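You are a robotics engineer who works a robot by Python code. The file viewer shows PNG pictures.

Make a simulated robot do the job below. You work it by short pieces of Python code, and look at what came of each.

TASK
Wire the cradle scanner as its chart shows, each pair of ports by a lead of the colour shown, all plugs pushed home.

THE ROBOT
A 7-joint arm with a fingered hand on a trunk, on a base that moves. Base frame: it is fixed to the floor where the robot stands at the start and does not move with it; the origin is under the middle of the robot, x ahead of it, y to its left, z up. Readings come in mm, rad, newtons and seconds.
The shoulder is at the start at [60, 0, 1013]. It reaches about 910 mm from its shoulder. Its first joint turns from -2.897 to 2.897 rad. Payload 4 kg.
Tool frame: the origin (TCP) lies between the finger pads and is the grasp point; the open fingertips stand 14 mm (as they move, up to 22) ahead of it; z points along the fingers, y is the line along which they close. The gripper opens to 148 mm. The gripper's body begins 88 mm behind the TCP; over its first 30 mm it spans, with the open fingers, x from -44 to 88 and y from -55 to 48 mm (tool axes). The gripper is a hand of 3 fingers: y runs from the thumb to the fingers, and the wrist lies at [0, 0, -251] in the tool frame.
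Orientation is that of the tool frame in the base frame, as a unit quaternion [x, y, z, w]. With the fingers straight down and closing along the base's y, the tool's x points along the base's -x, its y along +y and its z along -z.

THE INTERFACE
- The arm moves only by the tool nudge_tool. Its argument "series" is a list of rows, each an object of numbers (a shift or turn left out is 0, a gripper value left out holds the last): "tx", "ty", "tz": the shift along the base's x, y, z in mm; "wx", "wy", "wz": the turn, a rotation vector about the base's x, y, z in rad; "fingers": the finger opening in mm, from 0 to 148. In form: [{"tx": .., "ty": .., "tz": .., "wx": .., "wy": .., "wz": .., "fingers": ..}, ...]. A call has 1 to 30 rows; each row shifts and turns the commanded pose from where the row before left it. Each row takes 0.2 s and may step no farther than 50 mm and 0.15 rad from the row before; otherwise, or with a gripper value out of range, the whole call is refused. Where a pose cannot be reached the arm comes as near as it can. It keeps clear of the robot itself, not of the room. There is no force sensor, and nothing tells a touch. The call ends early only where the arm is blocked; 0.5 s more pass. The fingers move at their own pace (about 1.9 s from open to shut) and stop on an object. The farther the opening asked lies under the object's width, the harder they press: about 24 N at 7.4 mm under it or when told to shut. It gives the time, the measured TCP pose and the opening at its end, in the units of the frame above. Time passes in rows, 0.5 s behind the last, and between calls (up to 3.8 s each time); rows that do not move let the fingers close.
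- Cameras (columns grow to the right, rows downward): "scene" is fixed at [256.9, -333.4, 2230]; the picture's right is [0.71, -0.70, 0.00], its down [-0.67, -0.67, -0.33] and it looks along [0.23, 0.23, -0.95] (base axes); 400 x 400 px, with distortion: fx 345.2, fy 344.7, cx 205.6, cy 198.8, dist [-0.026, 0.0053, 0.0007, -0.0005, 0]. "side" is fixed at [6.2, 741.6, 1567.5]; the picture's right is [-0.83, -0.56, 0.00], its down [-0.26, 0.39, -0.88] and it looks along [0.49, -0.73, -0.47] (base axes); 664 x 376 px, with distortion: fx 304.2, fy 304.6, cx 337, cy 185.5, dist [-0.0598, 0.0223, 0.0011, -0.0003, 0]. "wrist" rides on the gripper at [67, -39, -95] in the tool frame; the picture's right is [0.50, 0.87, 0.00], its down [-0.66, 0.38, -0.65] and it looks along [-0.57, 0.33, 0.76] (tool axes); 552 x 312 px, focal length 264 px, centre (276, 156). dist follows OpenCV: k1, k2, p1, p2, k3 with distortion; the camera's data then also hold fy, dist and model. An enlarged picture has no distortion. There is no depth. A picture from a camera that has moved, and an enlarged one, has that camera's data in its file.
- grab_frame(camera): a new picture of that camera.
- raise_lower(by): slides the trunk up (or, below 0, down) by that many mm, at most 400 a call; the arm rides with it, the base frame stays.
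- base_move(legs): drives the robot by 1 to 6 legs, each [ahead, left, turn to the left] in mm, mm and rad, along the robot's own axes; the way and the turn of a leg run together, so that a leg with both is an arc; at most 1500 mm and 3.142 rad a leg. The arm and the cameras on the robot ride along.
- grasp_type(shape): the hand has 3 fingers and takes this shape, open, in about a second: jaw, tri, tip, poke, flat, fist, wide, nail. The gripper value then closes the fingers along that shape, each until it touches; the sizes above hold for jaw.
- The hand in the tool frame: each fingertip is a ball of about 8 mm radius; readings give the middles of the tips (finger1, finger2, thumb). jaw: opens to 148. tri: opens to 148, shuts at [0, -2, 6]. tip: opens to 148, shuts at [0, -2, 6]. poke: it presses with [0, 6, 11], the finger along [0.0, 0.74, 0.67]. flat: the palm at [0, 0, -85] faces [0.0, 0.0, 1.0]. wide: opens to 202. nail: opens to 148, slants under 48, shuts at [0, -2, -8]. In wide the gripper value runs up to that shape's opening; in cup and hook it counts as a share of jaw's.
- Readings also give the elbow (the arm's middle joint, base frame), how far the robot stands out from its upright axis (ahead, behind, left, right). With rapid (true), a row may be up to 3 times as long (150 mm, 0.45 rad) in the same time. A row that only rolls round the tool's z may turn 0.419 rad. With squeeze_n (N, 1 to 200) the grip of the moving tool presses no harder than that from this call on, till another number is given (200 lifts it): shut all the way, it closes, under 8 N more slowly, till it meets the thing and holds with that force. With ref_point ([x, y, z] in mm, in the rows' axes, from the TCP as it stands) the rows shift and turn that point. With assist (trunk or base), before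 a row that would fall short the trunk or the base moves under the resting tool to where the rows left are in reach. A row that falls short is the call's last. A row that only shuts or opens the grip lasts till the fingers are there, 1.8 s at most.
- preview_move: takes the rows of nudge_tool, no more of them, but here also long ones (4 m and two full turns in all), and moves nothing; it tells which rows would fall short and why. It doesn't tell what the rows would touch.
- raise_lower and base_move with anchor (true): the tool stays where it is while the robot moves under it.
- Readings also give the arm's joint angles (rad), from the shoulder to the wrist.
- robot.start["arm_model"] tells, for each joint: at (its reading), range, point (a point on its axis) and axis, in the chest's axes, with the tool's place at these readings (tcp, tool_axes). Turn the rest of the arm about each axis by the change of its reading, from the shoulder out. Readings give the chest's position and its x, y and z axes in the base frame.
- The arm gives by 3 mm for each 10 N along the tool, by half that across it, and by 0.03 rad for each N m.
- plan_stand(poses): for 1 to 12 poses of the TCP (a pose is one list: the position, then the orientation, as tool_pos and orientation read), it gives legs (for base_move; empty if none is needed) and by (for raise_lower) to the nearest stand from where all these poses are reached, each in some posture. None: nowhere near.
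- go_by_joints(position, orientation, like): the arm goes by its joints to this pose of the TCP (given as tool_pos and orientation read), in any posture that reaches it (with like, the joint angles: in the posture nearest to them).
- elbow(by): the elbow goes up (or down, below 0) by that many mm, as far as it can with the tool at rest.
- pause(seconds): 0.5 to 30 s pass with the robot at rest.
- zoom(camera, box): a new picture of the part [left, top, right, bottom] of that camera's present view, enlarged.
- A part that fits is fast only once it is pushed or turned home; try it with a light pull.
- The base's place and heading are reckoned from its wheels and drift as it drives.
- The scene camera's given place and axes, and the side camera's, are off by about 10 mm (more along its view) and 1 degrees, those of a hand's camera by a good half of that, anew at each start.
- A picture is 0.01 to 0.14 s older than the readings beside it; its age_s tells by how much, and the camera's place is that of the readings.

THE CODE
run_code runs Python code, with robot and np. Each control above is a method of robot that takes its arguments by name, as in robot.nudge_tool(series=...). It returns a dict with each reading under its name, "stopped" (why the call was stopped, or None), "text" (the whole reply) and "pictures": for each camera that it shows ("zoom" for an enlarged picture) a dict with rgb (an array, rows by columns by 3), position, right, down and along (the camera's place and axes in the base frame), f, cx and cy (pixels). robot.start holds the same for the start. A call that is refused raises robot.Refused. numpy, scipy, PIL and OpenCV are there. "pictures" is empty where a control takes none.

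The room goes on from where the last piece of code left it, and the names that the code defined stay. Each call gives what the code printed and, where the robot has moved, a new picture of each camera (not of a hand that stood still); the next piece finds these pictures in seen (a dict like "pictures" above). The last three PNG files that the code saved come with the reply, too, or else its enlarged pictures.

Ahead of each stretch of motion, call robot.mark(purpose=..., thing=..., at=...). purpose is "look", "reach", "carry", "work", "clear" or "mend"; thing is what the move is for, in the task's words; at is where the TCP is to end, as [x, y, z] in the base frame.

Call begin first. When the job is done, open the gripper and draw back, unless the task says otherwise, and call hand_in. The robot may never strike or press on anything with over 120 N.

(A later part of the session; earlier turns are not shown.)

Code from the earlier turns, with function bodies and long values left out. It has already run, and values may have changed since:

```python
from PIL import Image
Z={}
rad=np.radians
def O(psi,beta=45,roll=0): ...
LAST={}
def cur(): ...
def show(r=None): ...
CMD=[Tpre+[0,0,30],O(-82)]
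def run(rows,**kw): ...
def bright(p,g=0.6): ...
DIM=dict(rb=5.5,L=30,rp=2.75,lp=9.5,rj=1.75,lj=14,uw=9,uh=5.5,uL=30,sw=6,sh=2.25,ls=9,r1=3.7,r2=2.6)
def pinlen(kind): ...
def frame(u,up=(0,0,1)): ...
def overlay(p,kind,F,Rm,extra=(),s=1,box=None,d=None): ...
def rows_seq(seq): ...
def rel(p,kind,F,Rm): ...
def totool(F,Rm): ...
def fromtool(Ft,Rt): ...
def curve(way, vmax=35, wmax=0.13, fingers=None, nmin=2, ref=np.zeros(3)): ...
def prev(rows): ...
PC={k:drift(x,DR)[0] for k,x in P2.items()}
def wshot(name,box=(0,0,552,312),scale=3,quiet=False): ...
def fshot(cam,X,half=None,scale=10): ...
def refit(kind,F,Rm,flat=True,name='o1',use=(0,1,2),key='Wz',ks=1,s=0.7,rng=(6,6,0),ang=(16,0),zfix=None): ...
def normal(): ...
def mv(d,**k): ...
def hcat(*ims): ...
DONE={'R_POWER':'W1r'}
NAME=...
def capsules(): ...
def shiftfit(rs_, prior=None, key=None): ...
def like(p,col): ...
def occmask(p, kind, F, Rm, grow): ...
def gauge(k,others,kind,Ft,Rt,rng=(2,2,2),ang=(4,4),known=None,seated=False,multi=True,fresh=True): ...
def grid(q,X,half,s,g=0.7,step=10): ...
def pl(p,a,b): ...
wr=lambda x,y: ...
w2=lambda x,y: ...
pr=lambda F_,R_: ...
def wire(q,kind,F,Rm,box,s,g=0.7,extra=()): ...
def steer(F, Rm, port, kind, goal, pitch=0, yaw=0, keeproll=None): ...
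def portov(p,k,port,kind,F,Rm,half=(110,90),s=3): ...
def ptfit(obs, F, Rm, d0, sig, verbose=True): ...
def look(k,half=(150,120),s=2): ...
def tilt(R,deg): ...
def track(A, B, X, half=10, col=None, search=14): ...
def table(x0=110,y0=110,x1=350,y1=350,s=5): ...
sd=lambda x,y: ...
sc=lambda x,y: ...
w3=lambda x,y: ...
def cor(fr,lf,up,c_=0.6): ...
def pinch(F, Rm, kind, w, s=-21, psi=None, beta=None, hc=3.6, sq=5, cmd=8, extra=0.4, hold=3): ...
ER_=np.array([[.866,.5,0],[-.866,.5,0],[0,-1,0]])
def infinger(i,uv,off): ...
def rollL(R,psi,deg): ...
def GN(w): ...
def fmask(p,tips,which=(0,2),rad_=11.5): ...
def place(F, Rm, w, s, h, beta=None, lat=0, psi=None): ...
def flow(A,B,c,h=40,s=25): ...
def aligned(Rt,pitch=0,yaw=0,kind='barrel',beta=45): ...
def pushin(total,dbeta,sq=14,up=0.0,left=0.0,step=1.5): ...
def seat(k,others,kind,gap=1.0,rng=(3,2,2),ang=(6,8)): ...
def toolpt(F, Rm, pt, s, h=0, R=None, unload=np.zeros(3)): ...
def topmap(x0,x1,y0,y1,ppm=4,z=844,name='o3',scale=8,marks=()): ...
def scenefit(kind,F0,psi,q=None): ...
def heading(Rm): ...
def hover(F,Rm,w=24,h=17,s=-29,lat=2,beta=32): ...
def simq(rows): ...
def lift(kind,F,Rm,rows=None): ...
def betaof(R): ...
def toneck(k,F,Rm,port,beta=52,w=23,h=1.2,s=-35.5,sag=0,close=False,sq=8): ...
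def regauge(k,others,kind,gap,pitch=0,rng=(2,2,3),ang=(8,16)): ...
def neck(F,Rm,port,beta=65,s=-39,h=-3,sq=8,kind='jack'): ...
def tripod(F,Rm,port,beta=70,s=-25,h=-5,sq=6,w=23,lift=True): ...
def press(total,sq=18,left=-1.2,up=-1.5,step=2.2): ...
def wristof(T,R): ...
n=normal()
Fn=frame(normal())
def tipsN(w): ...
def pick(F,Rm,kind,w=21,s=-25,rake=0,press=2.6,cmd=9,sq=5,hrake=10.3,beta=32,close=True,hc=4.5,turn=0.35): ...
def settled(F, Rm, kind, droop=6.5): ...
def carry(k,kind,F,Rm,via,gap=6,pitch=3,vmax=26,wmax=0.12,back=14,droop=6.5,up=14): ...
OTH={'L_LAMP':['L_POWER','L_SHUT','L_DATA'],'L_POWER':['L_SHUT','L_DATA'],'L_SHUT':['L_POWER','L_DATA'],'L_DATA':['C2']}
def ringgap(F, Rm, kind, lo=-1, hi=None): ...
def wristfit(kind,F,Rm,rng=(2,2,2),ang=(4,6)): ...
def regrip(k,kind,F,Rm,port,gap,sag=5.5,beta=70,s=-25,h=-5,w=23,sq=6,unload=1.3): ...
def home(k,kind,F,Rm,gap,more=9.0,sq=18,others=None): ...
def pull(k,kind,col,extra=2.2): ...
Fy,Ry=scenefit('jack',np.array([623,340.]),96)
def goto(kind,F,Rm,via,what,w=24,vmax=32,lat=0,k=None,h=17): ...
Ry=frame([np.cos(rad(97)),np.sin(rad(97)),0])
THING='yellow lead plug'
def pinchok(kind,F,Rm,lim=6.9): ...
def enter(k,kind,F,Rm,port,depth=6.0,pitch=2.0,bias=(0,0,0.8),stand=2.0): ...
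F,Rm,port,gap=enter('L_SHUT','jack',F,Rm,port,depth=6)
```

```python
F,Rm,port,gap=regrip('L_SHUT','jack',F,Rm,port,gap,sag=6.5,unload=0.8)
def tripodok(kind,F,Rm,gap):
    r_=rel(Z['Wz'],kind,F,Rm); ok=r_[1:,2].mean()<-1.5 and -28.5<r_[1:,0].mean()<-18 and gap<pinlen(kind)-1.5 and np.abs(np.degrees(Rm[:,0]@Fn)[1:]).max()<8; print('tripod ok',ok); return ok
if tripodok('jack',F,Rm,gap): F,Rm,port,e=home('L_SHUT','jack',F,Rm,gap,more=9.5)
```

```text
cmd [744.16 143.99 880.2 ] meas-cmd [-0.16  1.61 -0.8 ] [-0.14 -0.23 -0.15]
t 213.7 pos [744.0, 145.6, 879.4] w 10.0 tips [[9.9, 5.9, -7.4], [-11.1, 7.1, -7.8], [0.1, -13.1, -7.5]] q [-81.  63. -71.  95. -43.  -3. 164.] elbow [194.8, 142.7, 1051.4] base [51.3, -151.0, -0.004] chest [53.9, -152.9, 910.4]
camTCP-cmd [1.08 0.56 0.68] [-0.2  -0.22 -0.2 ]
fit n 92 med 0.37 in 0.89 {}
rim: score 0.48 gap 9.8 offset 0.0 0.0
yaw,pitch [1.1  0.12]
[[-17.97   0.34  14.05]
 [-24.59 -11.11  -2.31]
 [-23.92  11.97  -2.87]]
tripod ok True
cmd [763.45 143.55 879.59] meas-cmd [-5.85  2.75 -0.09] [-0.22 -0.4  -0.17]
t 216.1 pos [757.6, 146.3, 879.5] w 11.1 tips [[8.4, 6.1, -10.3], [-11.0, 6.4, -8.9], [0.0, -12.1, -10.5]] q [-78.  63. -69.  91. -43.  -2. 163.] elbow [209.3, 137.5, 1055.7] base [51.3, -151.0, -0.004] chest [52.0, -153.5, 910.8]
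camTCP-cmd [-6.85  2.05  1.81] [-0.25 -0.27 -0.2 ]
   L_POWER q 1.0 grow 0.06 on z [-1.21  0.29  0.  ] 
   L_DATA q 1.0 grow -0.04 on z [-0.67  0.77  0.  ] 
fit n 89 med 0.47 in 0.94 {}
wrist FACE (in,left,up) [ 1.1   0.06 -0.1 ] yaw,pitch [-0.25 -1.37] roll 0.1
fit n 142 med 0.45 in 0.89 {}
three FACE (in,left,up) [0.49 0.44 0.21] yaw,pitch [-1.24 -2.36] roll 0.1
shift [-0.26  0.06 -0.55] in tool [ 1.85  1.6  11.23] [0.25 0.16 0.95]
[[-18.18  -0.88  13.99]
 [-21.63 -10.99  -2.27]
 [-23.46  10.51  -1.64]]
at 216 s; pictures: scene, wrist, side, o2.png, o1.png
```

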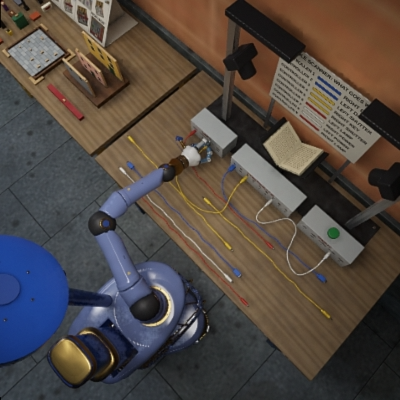

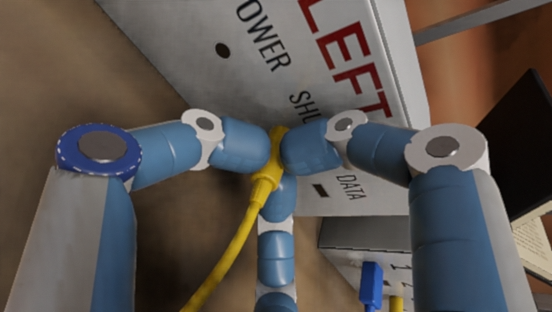

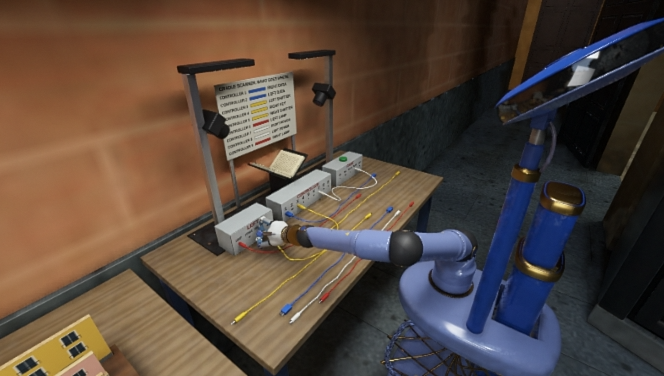

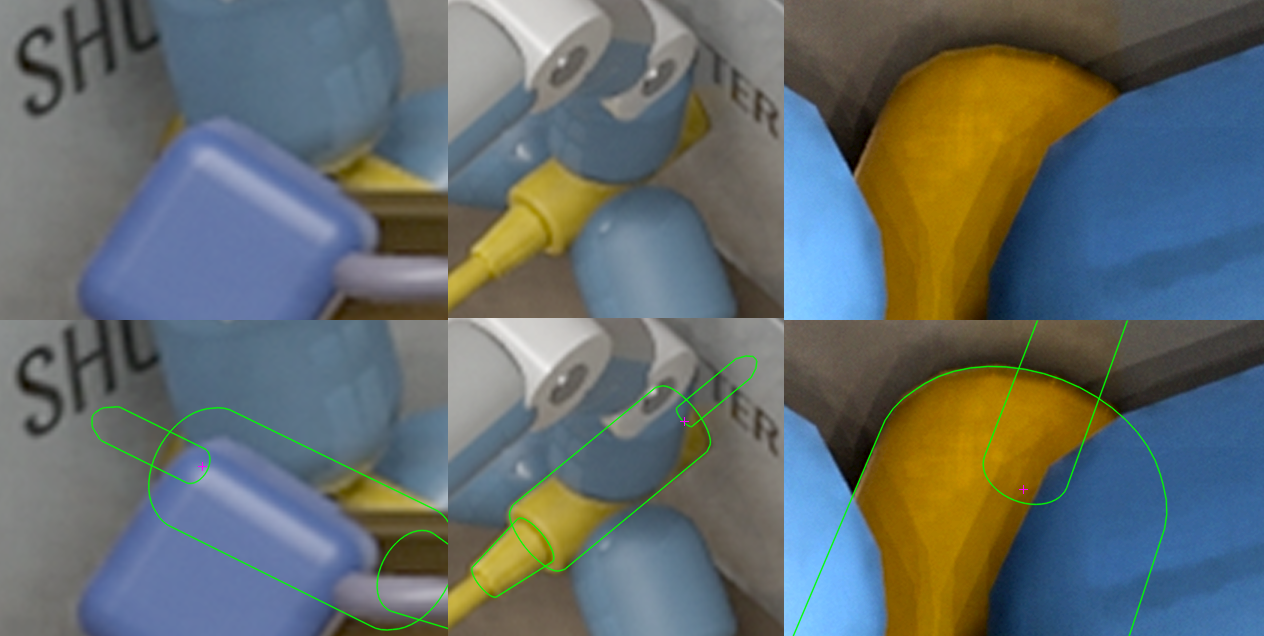

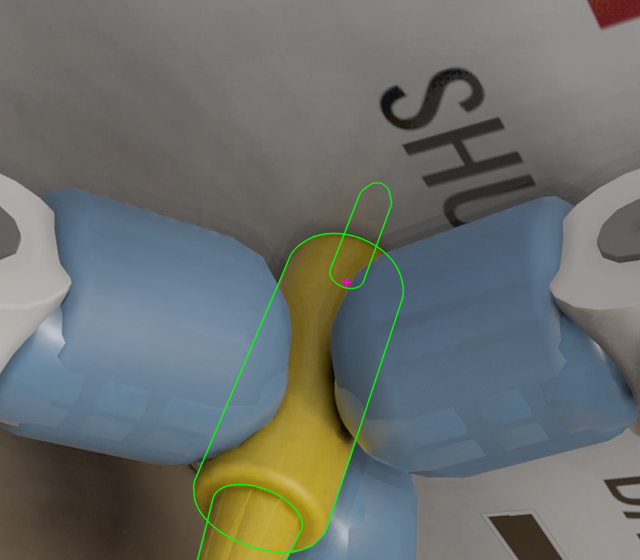

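```python
pull('L_SHUT','jack','Y'); DONE['L_SHUT']='Y1l'
q=topmap(470,780,-620,260,ppm=1.5)
Fr_,Rr_=scenefit('barrel',np.array([620,-352.]),-90)
Th,Rh=hover(Fr_,Rr_); T0,R0=CMD[0].copy(),CMD[1].copy()
rows=curve([(T0-n*14+[0,0,19],tilt(R0,-8)),(np.array([680,40,925.]),O(-10,42)),(np.array([635,-200,915.]),O(-60,34)),(Th+[0,4,18],Rh),(Th,Rh)],vmax=40,wmax=0.135); prev(rows); print(simq(rows)[::2].round(0))
```

```text
cmd [755.09 145.28 880.15] meas-cmd [1.61 2.52 0.95] [-0.16 -0.42 -0.26]
t 216.8 pos [756.7, 147.8, 881.1] w 9.5 tips [[9.2, 6.6, -8.9], [-11.3, 7.6, -9.6], [0.3, -11.5, -8.9]] q [-79.  63. -69.  92. -42.  -2. 163.] elbow [207.4, 137.5, 1053.5] base [51.5, -151.1, -0.005] chest [53.2, -153.4, 911.6]
camTCP-cmd [0.94 0.86 0.43] [-0.15 -0.35 -0.33]
moved: side (-0.5, array([-1.6,  5.3]), 1.0) scene (2.21, array([ 2.4, -4.6]), 1.01)
fit n 73 med 0.1 in 1.0 {}
F [ 618.58 -351.99  845.6 ] psi -90.6
preview: every row is in reach
fingertips at the last pose, as now bent (base frame): [[619.0, -339.0, 874.0], [609.0, -324.0, 865.0], [631.0, -325.0, 865.0]]
[[-75.  53. -60.  92. -48.   3. 159.]
 [-57.  31. -30.  91. -45.  25. 137.]
 [-45.  21. -20.  95. -32.  35. 120.]
 [-45.  19. -25.  98. -32.  41. 129.]
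 [-42.  19. -28.  98. -30.  47. 134.]
 [-37.  21. -32.  96. -26.  52. 136.]
 [-31.  24. -35.  92. -21.  57. 139.]
 [-23.  30. -37.  87. -16.  60. 142.]
 [-20.  36. -38.  85. -12.  60. 145.]]
at 217 s; pictures: scene, wrist, side, o2.png, o3.png
```

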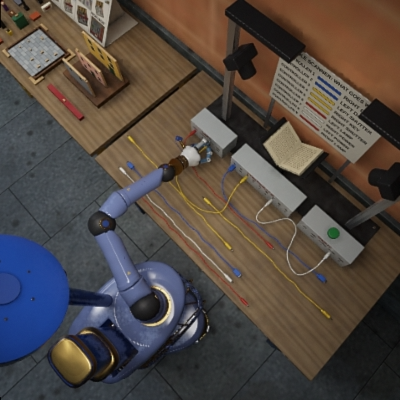

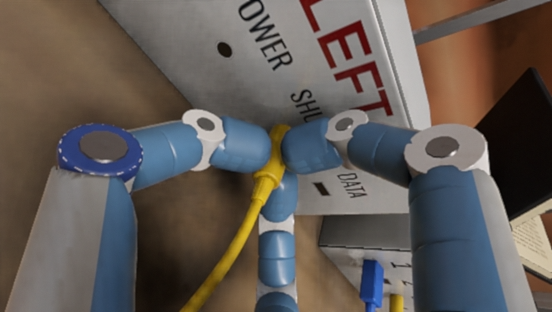

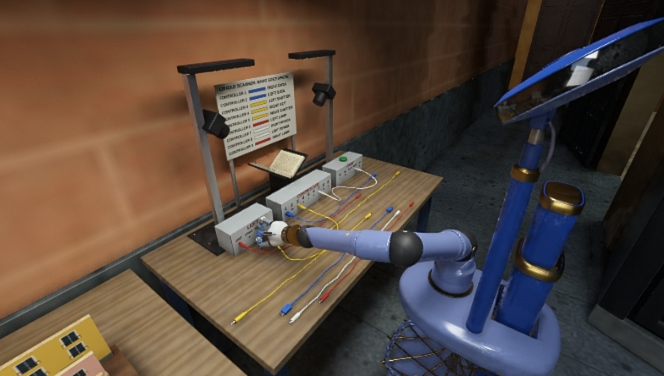

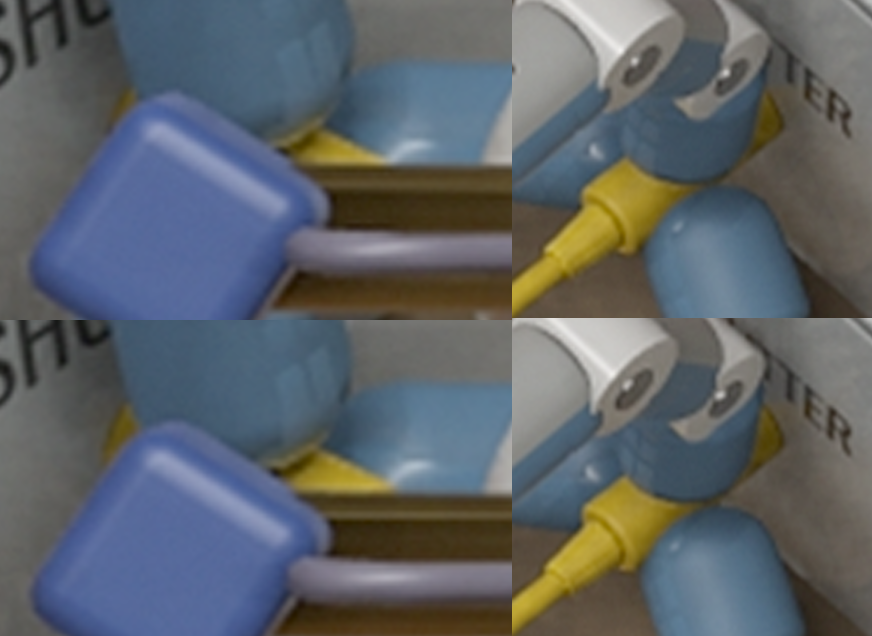

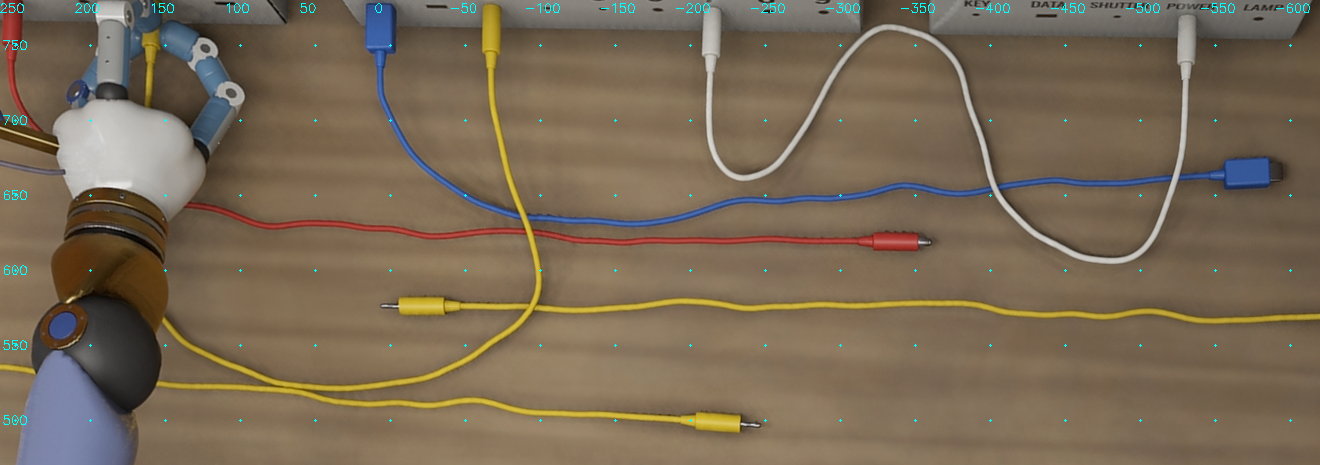

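```python
show(); print(DONE, CMD[0])
F,Rm=goto('barrel',Fr_+[2.5,0,0],Rr_,[((680,40,925.),O(-10,42)),((635,-200,915.),O(-60,34))],'red lead, right-hand plug',vmax=40); THING='red lead plug'
```

```text
t 216.8 pos [756.7, 147.8, 881.1] w 9.5 tips [[9.2, 6.6, -8.9], [-11.3, 7.6, -9.6], [0.3, -11.5, -8.9]] q [-79.  63. -69.  92. -42.  -2. 163.] elbow [207.4, 137.5, 1053.5] base [51.5, -151.1, -0.005] chest [53.2, -153.4, 911.6]
{'R_POWER': 'W1r', 'C1': 'B1l', 'C7': 'W1l', 'C3': 'Y1r', 'L_LAMP': 'R1l', 'L_SHUT': 'Y1l'} [755.09 145.28 880.15]
17 rows [[-42.0, 19.0, -28.0, 98.0, -30.0, 47.0, 134.0], [-20.0, 36.0, -37.0, 85.0, -12.0, 60.0, 145.0]]
cmd [755.09 145.28 880.15] meas-cmd [ 0.81  2.82 -0.05] [-0.07 -0.24 -0.24]
cmd [ 621.26 -335.77  860.92] meas-cmd [ 0.34  1.07 -3.82] [-0.21  0.47 -0.01]
t 222.1 pos [621.6, -334.7, 857.1] w 23.9 tips [[17.0, 9.9, -8.8], [-17.2, 9.8, -6.8], [0.7, -20.4, -7.8]] q [-24.  39. -45.  85.  -6.  59. 141.] elbow [332.6, -87.1, 1159.0] base [51.2, -151.0, -0.004] chest [53.2, -153.2, 911.7]
camTCP-cmd [ 0.11  2.78 -2.83] [-0.04  0.57 -0.05]
fit n 145 med 0.05 in 0.94 {}
F [ 618.35 -351.55  845.63] u [-0.01 -1.   -0.  ] psi -90.8
[[ -6.63   2.88  30.35]
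 [-30.65 -14.38  13.06]
 [-30.94  20.73  13.77]]
at 222 s; pictures: scene, wrist, side, o1.png
```

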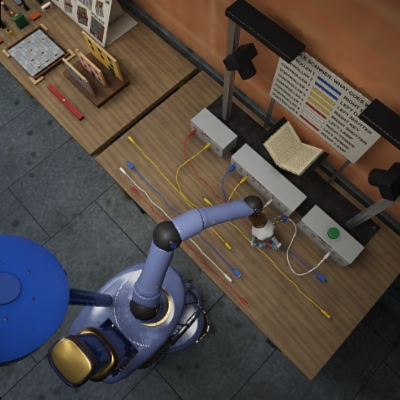

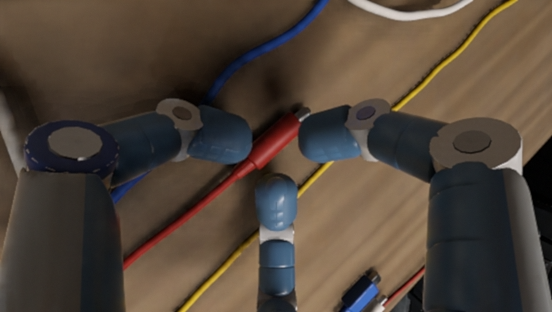

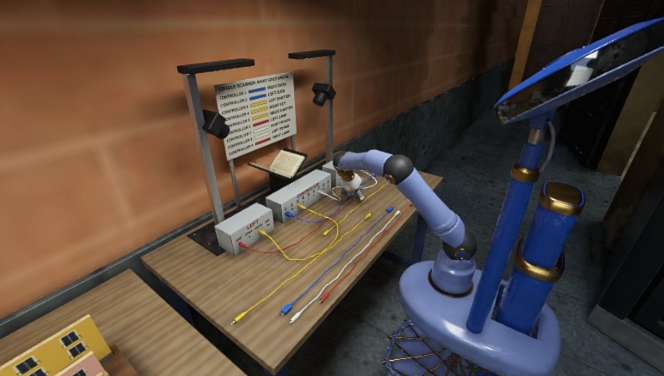

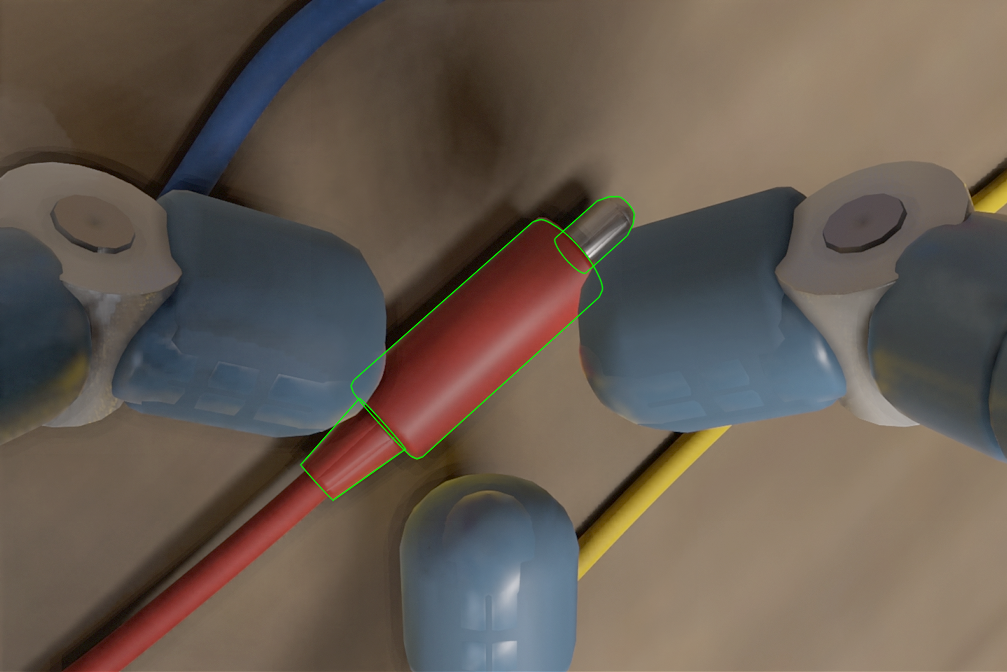

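```python
topmap(340,800,-760,520,1.2)
p=wshot('Wz',(0,0,552,312),2.4)
Image.fromarray(overlay(p,'barrel',F,Rm)).save('o1.png')
print(F,heading(Rm)); show()
```

```text
camTCP-cmd [ 0.11  2.78 -2.83] [-0.04  0.57 -0.05]
[ 618.35 -351.55  845.63] -90.83508238786149
t 222.1 pos [621.6, -334.7, 857.1] w 23.9 tips [[17.0, 9.9, -8.8], [-17.2, 9.8, -6.8], [0.7, -20.4, -7.8]] q [-24.  39. -45.  85.  -6.  59. 141.] elbow [332.6, -87.1, 1159.0] base [51.2, -151.0, -0.004] chest [53.2, -153.2, 911.7]
at 222 s; pictures: o3.png, o1.png
```

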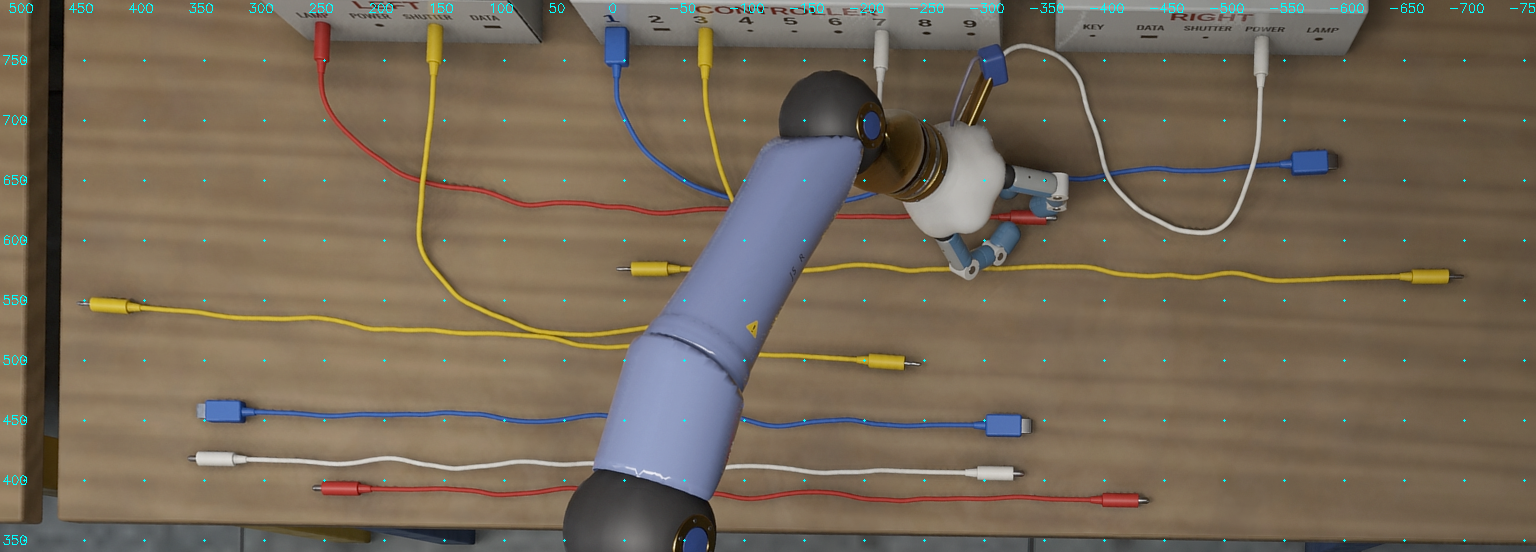

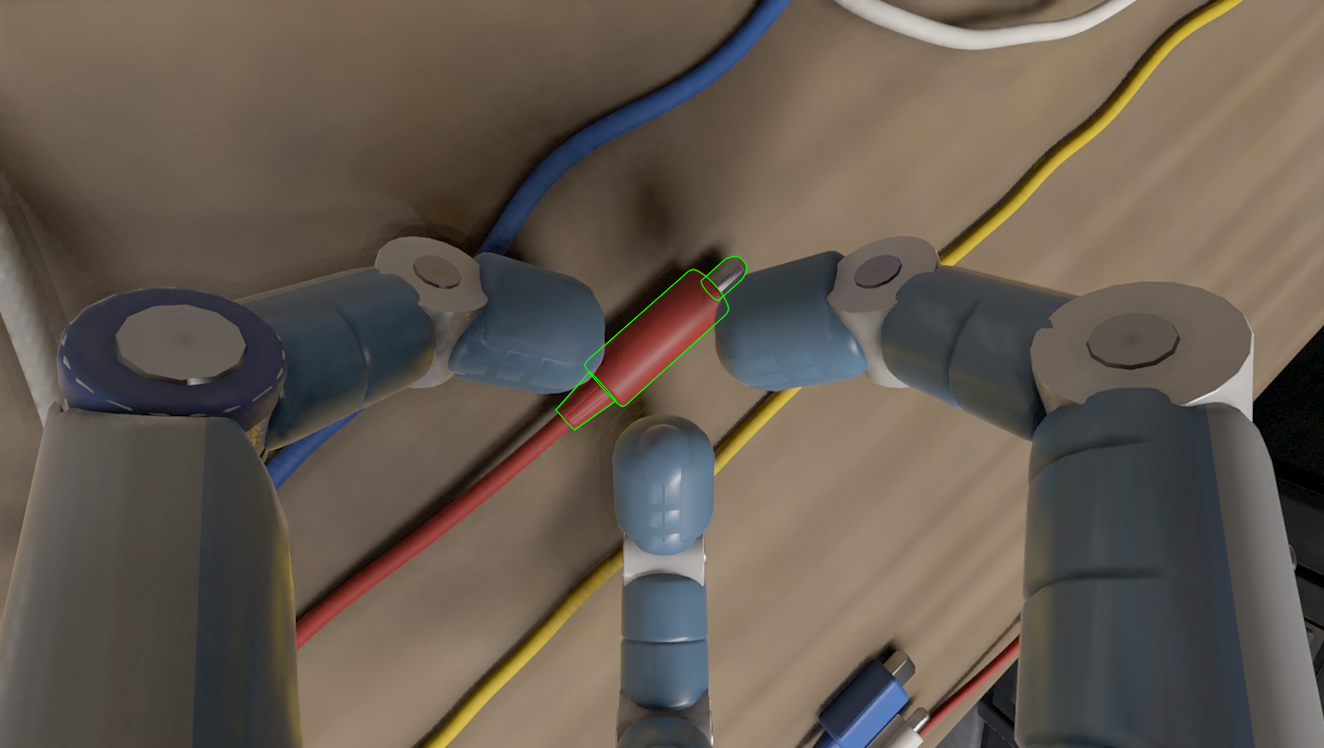

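```python
print(rel(Z['Wz'],'barrel',F,Rm))
robot.mark(purpose='reach',thing=THING,at=(CMD[0]+[-4,0,-12]).tolist())
F,Rm=pick(F,Rm,'barrel',w=23,s=-24.5,rake=-3,turn=0.05,cmd=9,sq=5); pinchok('barrel',F,Rm)
```

```text
[[ -6.63   2.88  30.35]
 [-30.65 -14.38  13.06]
 [-30.94  20.73  13.77]]
cmd [ 615.42 -340.16  848.02] meas-cmd [-0.52  1.26 -0.02] [-0.14  0.13 -0.23]
t 224.9 pos [614.9, -338.9, 848.0] w 11.0 tips [[6.8, 4.1, -10.6], [-9.9, 9.1, -9.1], [0.2, -14.2, -8.5]] q [-25.  38. -45.  88.  -6.  57. 142.] elbow [334.0, -84.9, 1161.9] base [51.3, -151.1, -0.004] chest [53.1, -153.1, 911.7]
camTCP-cmd [-0.83  2.05 -0.48] [ 0.01  0.19 -0.26]
fit n 124 med 0.49 in 0.85 {}
F [ 616.99 -352.71  843.89] u [ 0.1  -0.99  0.  ] psi -84.2
[[-13.67  -1.28  16.84]
 [-24.5  -12.68   9.16]
 [-23.56  12.64   7.28]]
pinch ok False
at 225 s; pictures: scene, wrist, side, o1.png
```

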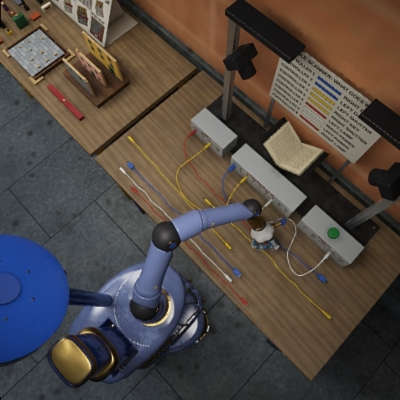

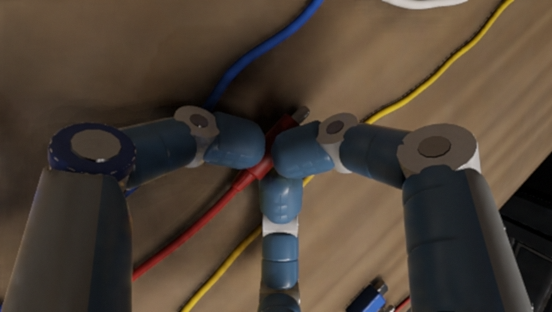

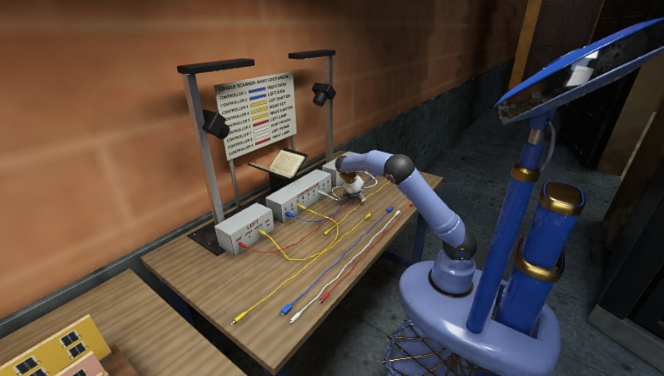

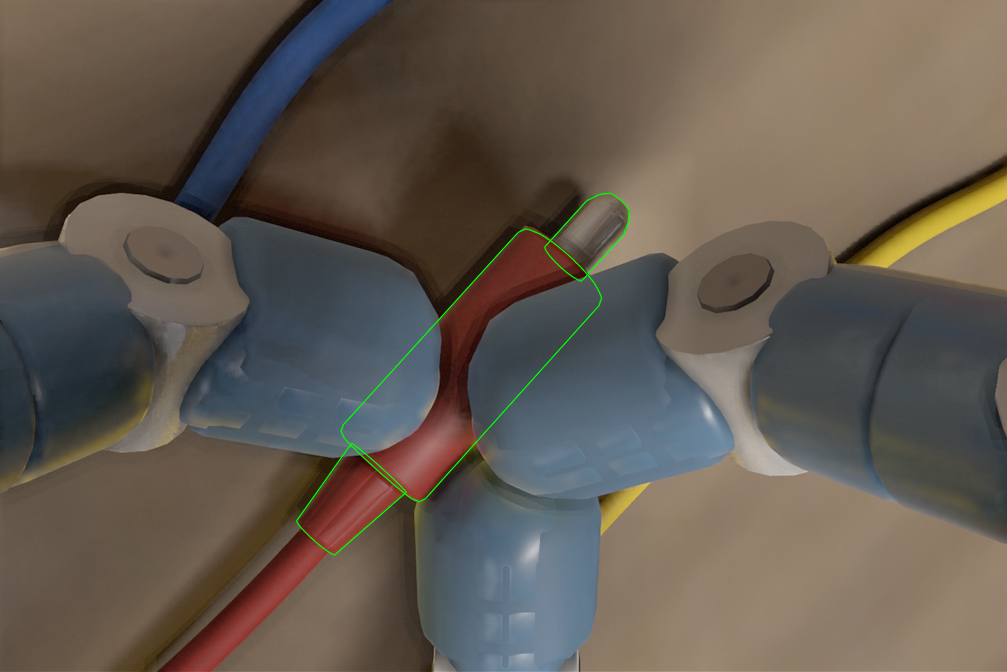

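```python
F2,Rm2=refit('barrel',F+[0,0,1.5],Rm,flat=True,rng=(2,2,0),ang=(3,0),zfix=845.6); pinchok('barrel',F2,Rm2)
print(DIM)
print([ (k,type(v).__name__) for k,v in Z.items()])
```

```text
fit n 125 med 0.45 in 0.83 {}
F [ 617.09 -352.68  844.07] u [ 0.1  -0.99  0.  ] psi -84.2
[[-13.64  -1.38  16.68]
 [-24.48 -12.77   9.02]
 [-23.53  12.54   7.14]]
pinch ok False
{'rb': 5.95, 'L': 30, 'rp': 2.75, 'lp': 9.0, 'rj': 1.75, 'lj': 14, 'uw': 8.5, 'uh': 5.5, 'uL': 29.6, 'sw': 6, 'sh': 2.3, 'ls': 9.0, 'r1': 3.96, 'r2': 2.75, 'ur': 1.4}
[('s_all', 'dict'), ('d_all', 'dict'), ('s_1', 'dict'), ('S', 'dict'), ('D', 'dict'), ('h1', 'dict'), ('h2', 'dict'), ('W0', 'dict'), ('hD', 'dict'), ('hS', 'dict'), ('W1', 'dict'), ('S2', 'dict'), ('D2', 'dict'), ('W2', 'dict'), ('W3', 'dict'), ('W4', 'dict'), ('W4z', 'dict'), ('W5z', 'dict'), ('W6z', 'dict'), ('W7z', 'dict'), ('Wz', 'dict'), ('Wf', 'dict'), ('Wf0', 'dict'), ('T', 'dict')]
at 225 s; pictures: o1.png
```

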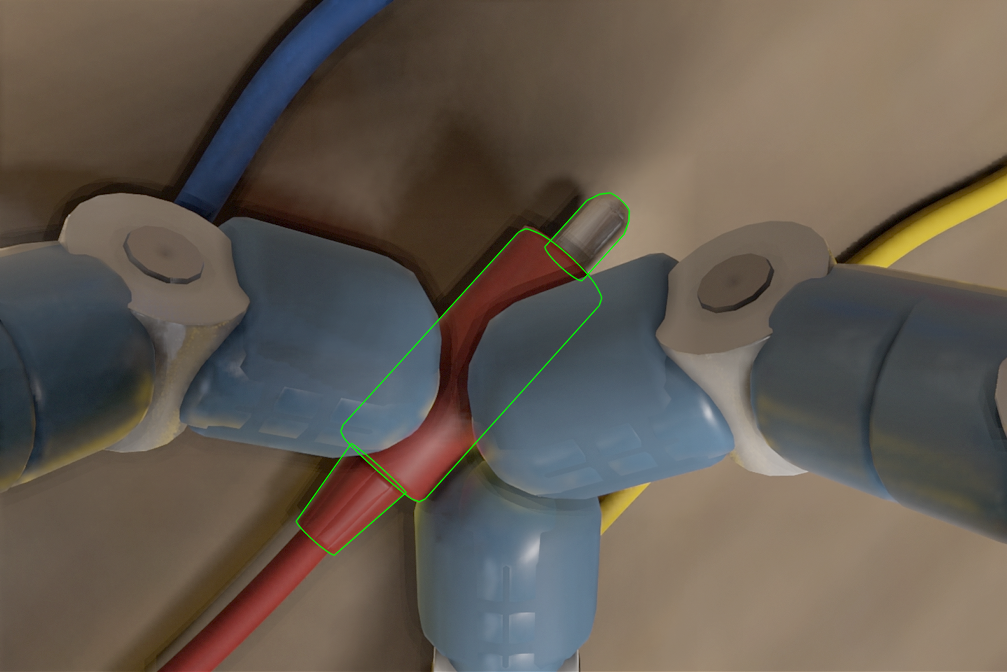

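```python
robot.mark(purpose='carry',thing=THING+' to '+NAME['C6'],at=(PC['C6']+[-25,0,6]).tolist())
F,Rm=lift('barrel',F2,Rm2,rows=[dict(tz=3.),dict(tz=7.,ty=1.),dict(tz=7.,ty=2.)])
```

```text
cmd [ 615.42 -337.16  865.02] meas-cmd [-1.52  1.86 -0.42] [-0.21  0.34 -0.09]
t 225.9 pos [613.9, -335.3, 864.6] w 10.2 tips [[5.7, 3.9, -10.6], [-9.9, 9.1, -9.1], [0.2, -14.2, -8.5]] q [-25.  37. -46.  86.  -7.  59. 142.] elbow [325.4, -83.2, 1166.5] base [51.2, -151.0, -0.004] chest [53.1, -153.2, 911.7]
camTCP-cmd [0.18 1.57 2.49] [-0.1   0.31 -0.18]
fit n 124 med 0.51 in 0.87 {}
F [ 617.99 -350.39  863.89] u [ 0.1  -0.99 -0.01] psi -84.3
[[-15.04  -1.52  16.05]
 [-24.79 -12.71   8.81]
 [-23.91  12.6    6.89]]
in hand [ 0.22 -0.15 -0.17] [-0.24 -0.93]
at 226 s; pictures: scene, wrist, side, o1.png
```

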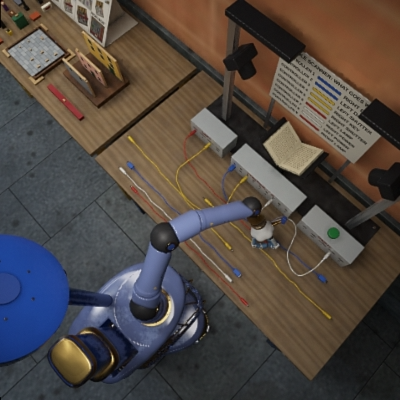

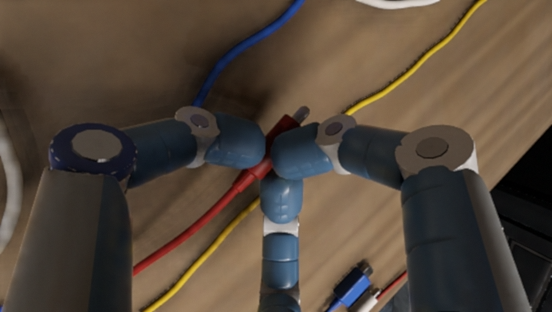

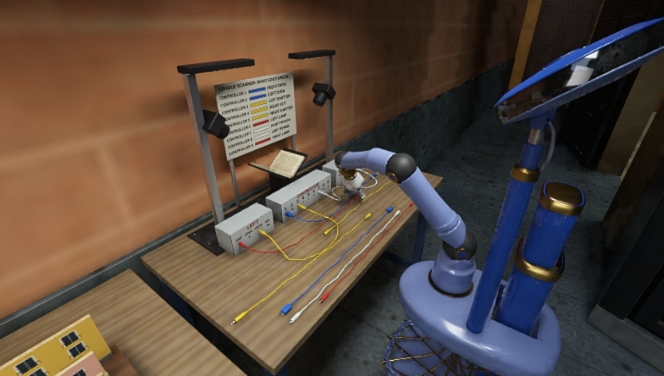

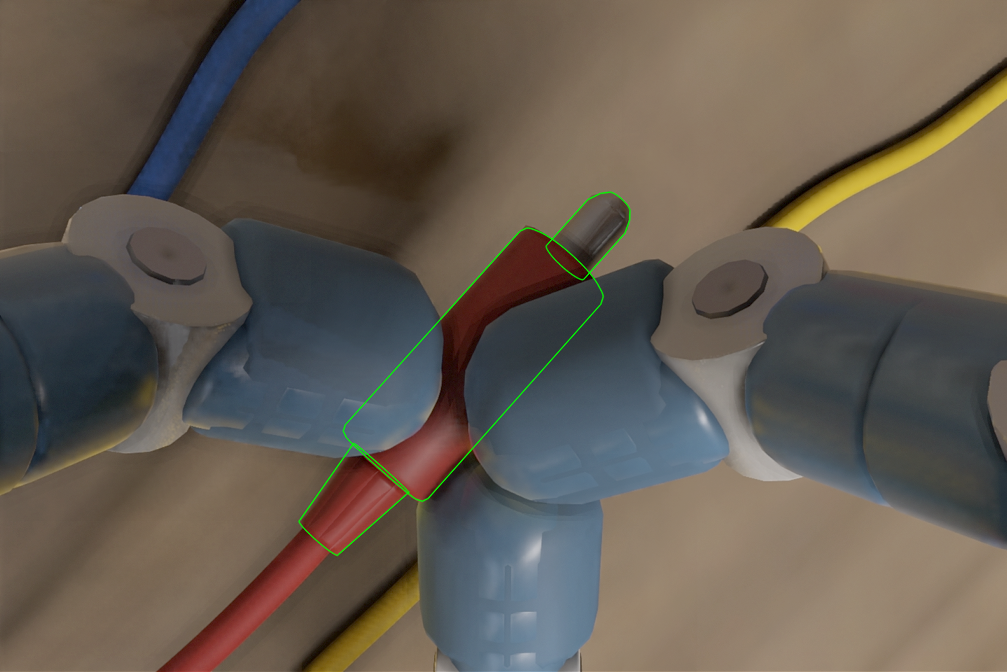

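```python
Ft,Rt=carry('C6','barrel',F,Rm,via=[((642,-335,893),O(-68,33)),((672,-262,902),O(-36,34)),((705,-192,895),O(-9,35))],pitch=3,droop=1.5,up=8)
F,Rm,port,e=gauge('C6',['C5','C4','C8'],'barrel',Ft,Rt,rng=(3,3,3),ang=(10,10))
```

```text
17 rows
cmd [ 733.42 -182.92  882.64] meas-cmd [ 0.28  1.22 -1.14] [-0.28 -0.06 -0.13]
t 229.8 pos [733.7, -181.7, 881.5] w 8.6 tips [[7.6, 5.1, -9.0], [-11.4, 8.1, -8.1], [0.2, -14.2, -8.5]] q [-11.  24. -14.  95.   4.  24.  64.] elbow [282.6, -131.2, 1203.3] base [51.2, -151.0, -0.004] chest [53.0, -153.1, 911.7]
camTCP-cmd [ 1.3   0.89 -0.64] [-0.3  -0.03 -0.2 ]
   C6 q 1.0 grow 0.01 on z [-1.74  0.01  0.  ] 
   C5 q 1.0 grow 0.03 on z [-1.8  -0.33  0.  ] 
   C8 q 1.0 grow 0.01 on z [-1.62  0.42  0.  ] 
fit n 125 med 0.71 in 0.83 {}
wrist TIP (in,left,up) [-2.1   0.38 -0.55] yaw,pitch [-0.84  5.91] roll -1.2
fit n 150 med 0.63 in 0.91 {}
three TIP (in,left,up) [-2.09  0.26 -0.74] yaw,pitch [-1.23  5.33] roll -1.4
shift [-1.39 -0.59 -0.77] in tool [ 9.45  3.46 12.82] [0.78 0.34 0.53]
[[-12.41  -0.87  18.1 ]
 [-25.75 -11.83   9.55]
 [-24.41  13.27   8.95]]
at 230 s; pictures: scene, wrist, side, o2.png, o1.png
```

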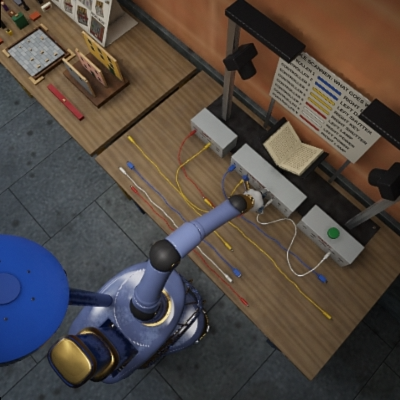

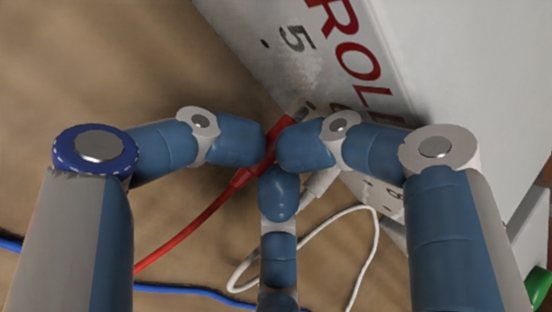

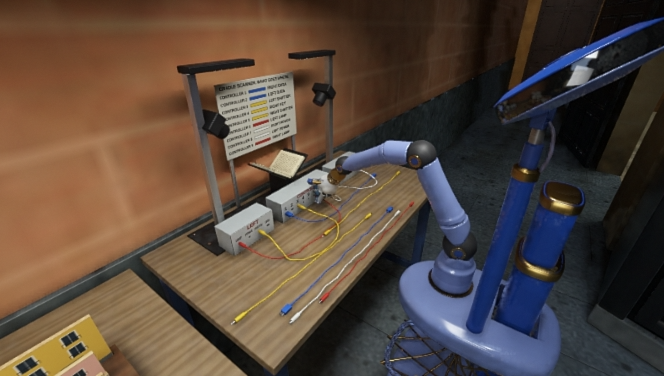

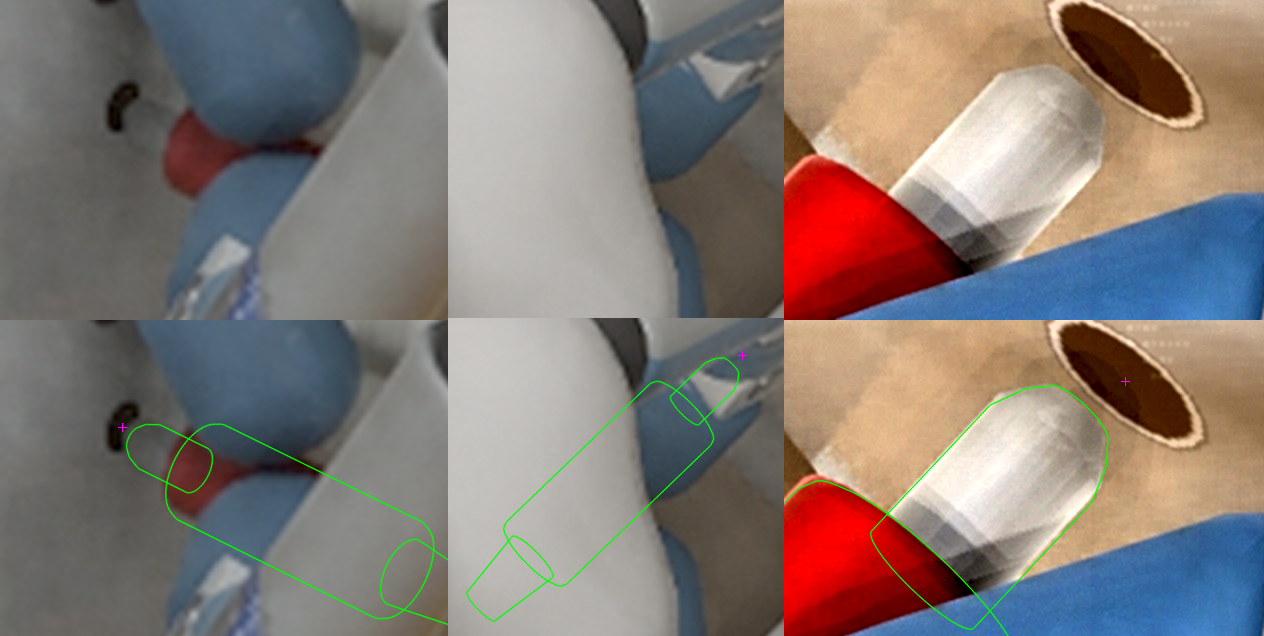

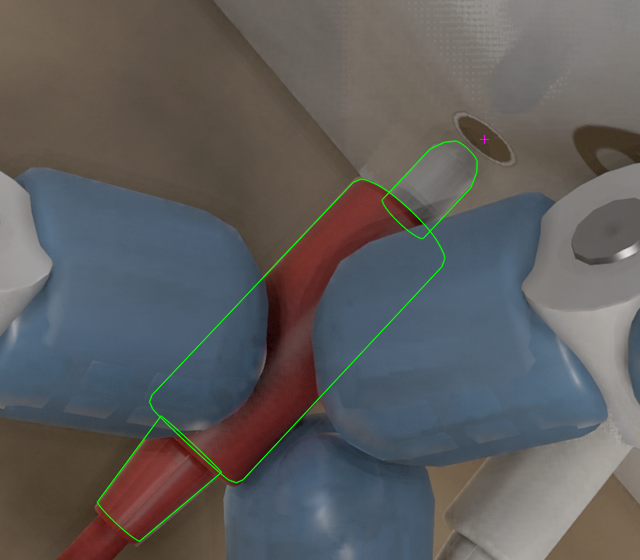

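```python
F,Rm,port,gap=enter('C6','barrel',F,Rm,port,depth=6,pitch=2.5)
```

```text
cmd [ 741.65 -183.84  883.81] meas-cmd [-3.75  2.24  1.89] [-0.32 -1.19 -0.32]
t 231.8 pos [737.9, -181.6, 885.7] w 7.8 tips [[3.6, 2.6, -10.9], [-12.7, 8.1, -7.2], [0.2, -14.2, -8.5]] q [ -9.  25. -13.  92.   5.  28.  62.] elbow [291.5, -133.5, 1200.6] base [51.1, -151.0, -0.004] chest [53.1, -153.4, 911.1]
camTCP-cmd [-4.05  2.5   2.8 ] [-0.3  -1.1  -0.32]
fit n 84 med 0.49 in 0.93 {}
rim: score 0.26 gap 7.3 offset 0.4 0.4
yaw,pitch [0.92 5.91]
[[-16.13  -0.86  16.04]
 [-25.63 -12.94   7.46]
 [-23.25  12.74   8.05]]
at 232 s; pictures: scene, wrist, side, o1.png, o2.png
```

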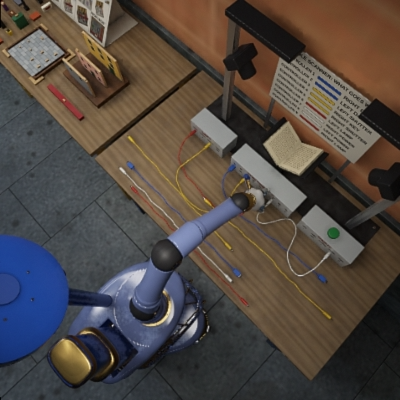

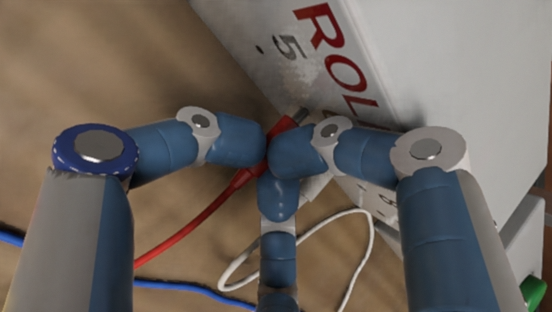

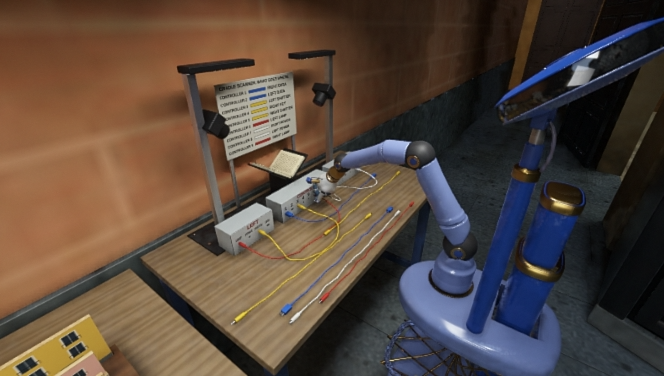

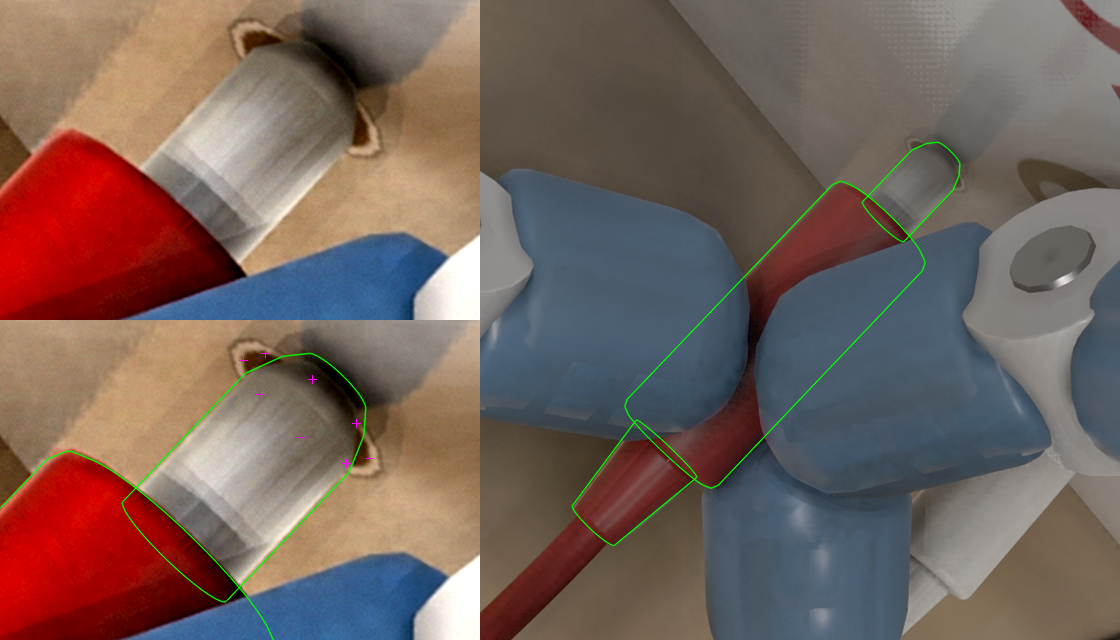

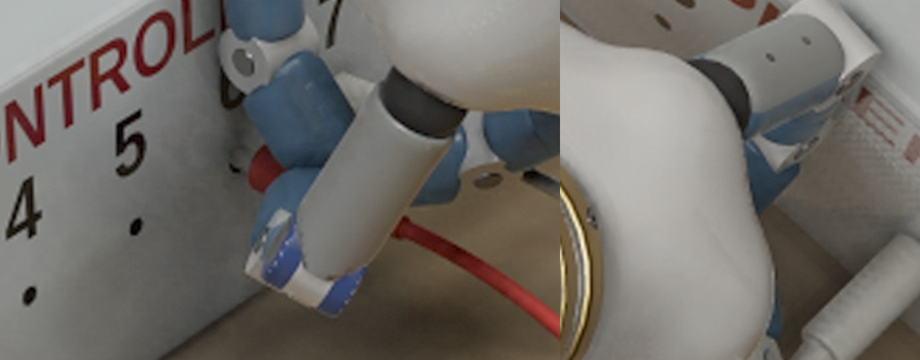

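```python
def tiltin(fwd,dbeta,up=0.,left=0.,k=4,sq=6):
    tp=np.array(LAST['fingertips']); G=tp[1:].mean(0)-CMD[1].T@np.array([0,0,3.]); P0=CMD[0]+CMD[1]@G; R0=CMD[1].copy(); seq=[]
    for i in range(1,k+1):
        f=i/k; R_=tilt(R0,dbeta*f); seq.append((P0+Fn@np.array([fwd*f,left*f,up*f])-R_@G,R_,None))
    return run(rows_seq(seq),squeeze_n=sq)
Ft,Rt=totool(F,Rm)
print('beta now',np.degrees(np.arcsin((cur()[1]@ER_[0])[2])))
tiltin(-0.7,13,up=4.5,left=1.3,k=4,sq=6); show(); wshot('Wz',(160,60,400,220),6)
F,Rm,port,gap=wristfit('barrel',fromtool(Ft,Rt)[0]+[0,0,-3],Fn.copy(),rng=(4,2,4),ang=(6,10))
```

```text
beta now 35.758030199418954
cmd [ 740.61 -182.52  890.58] meas-cmd [ 1.19  2.22 -0.98] [-0.34 -0.03 -0.44]
t 233.0 pos [741.8, -180.3, 889.6] w 8.9 tips [[7.5, 5.2, -8.5], [-12.7, 8.1, -7.2], [0.2, -14.2, -8.5]] q [-10.  22. -14. 103.   5.   8.  62.] elbow [270.5, -134.3, 1211.2] base [51.3, -151.0, -0.004] chest [52.1, -154.0, 911.7]
camTCP-cmd [ 0.88  2.56 -1.11] [-0.41 -0.14 -0.34]
fit n 97 med 0.47 in 1.0 {}
rim: score 0.13 gap 8.2 offset -0.4 0.4
yaw,pitch [ 0.2  13.38]
[[ -7.88  -1.21  16.61]
 [-21.67 -12.61   6.71]
 [-19.7   13.11   7.39]]
at 233 s; pictures: scene, wrist, side, o1.png
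```

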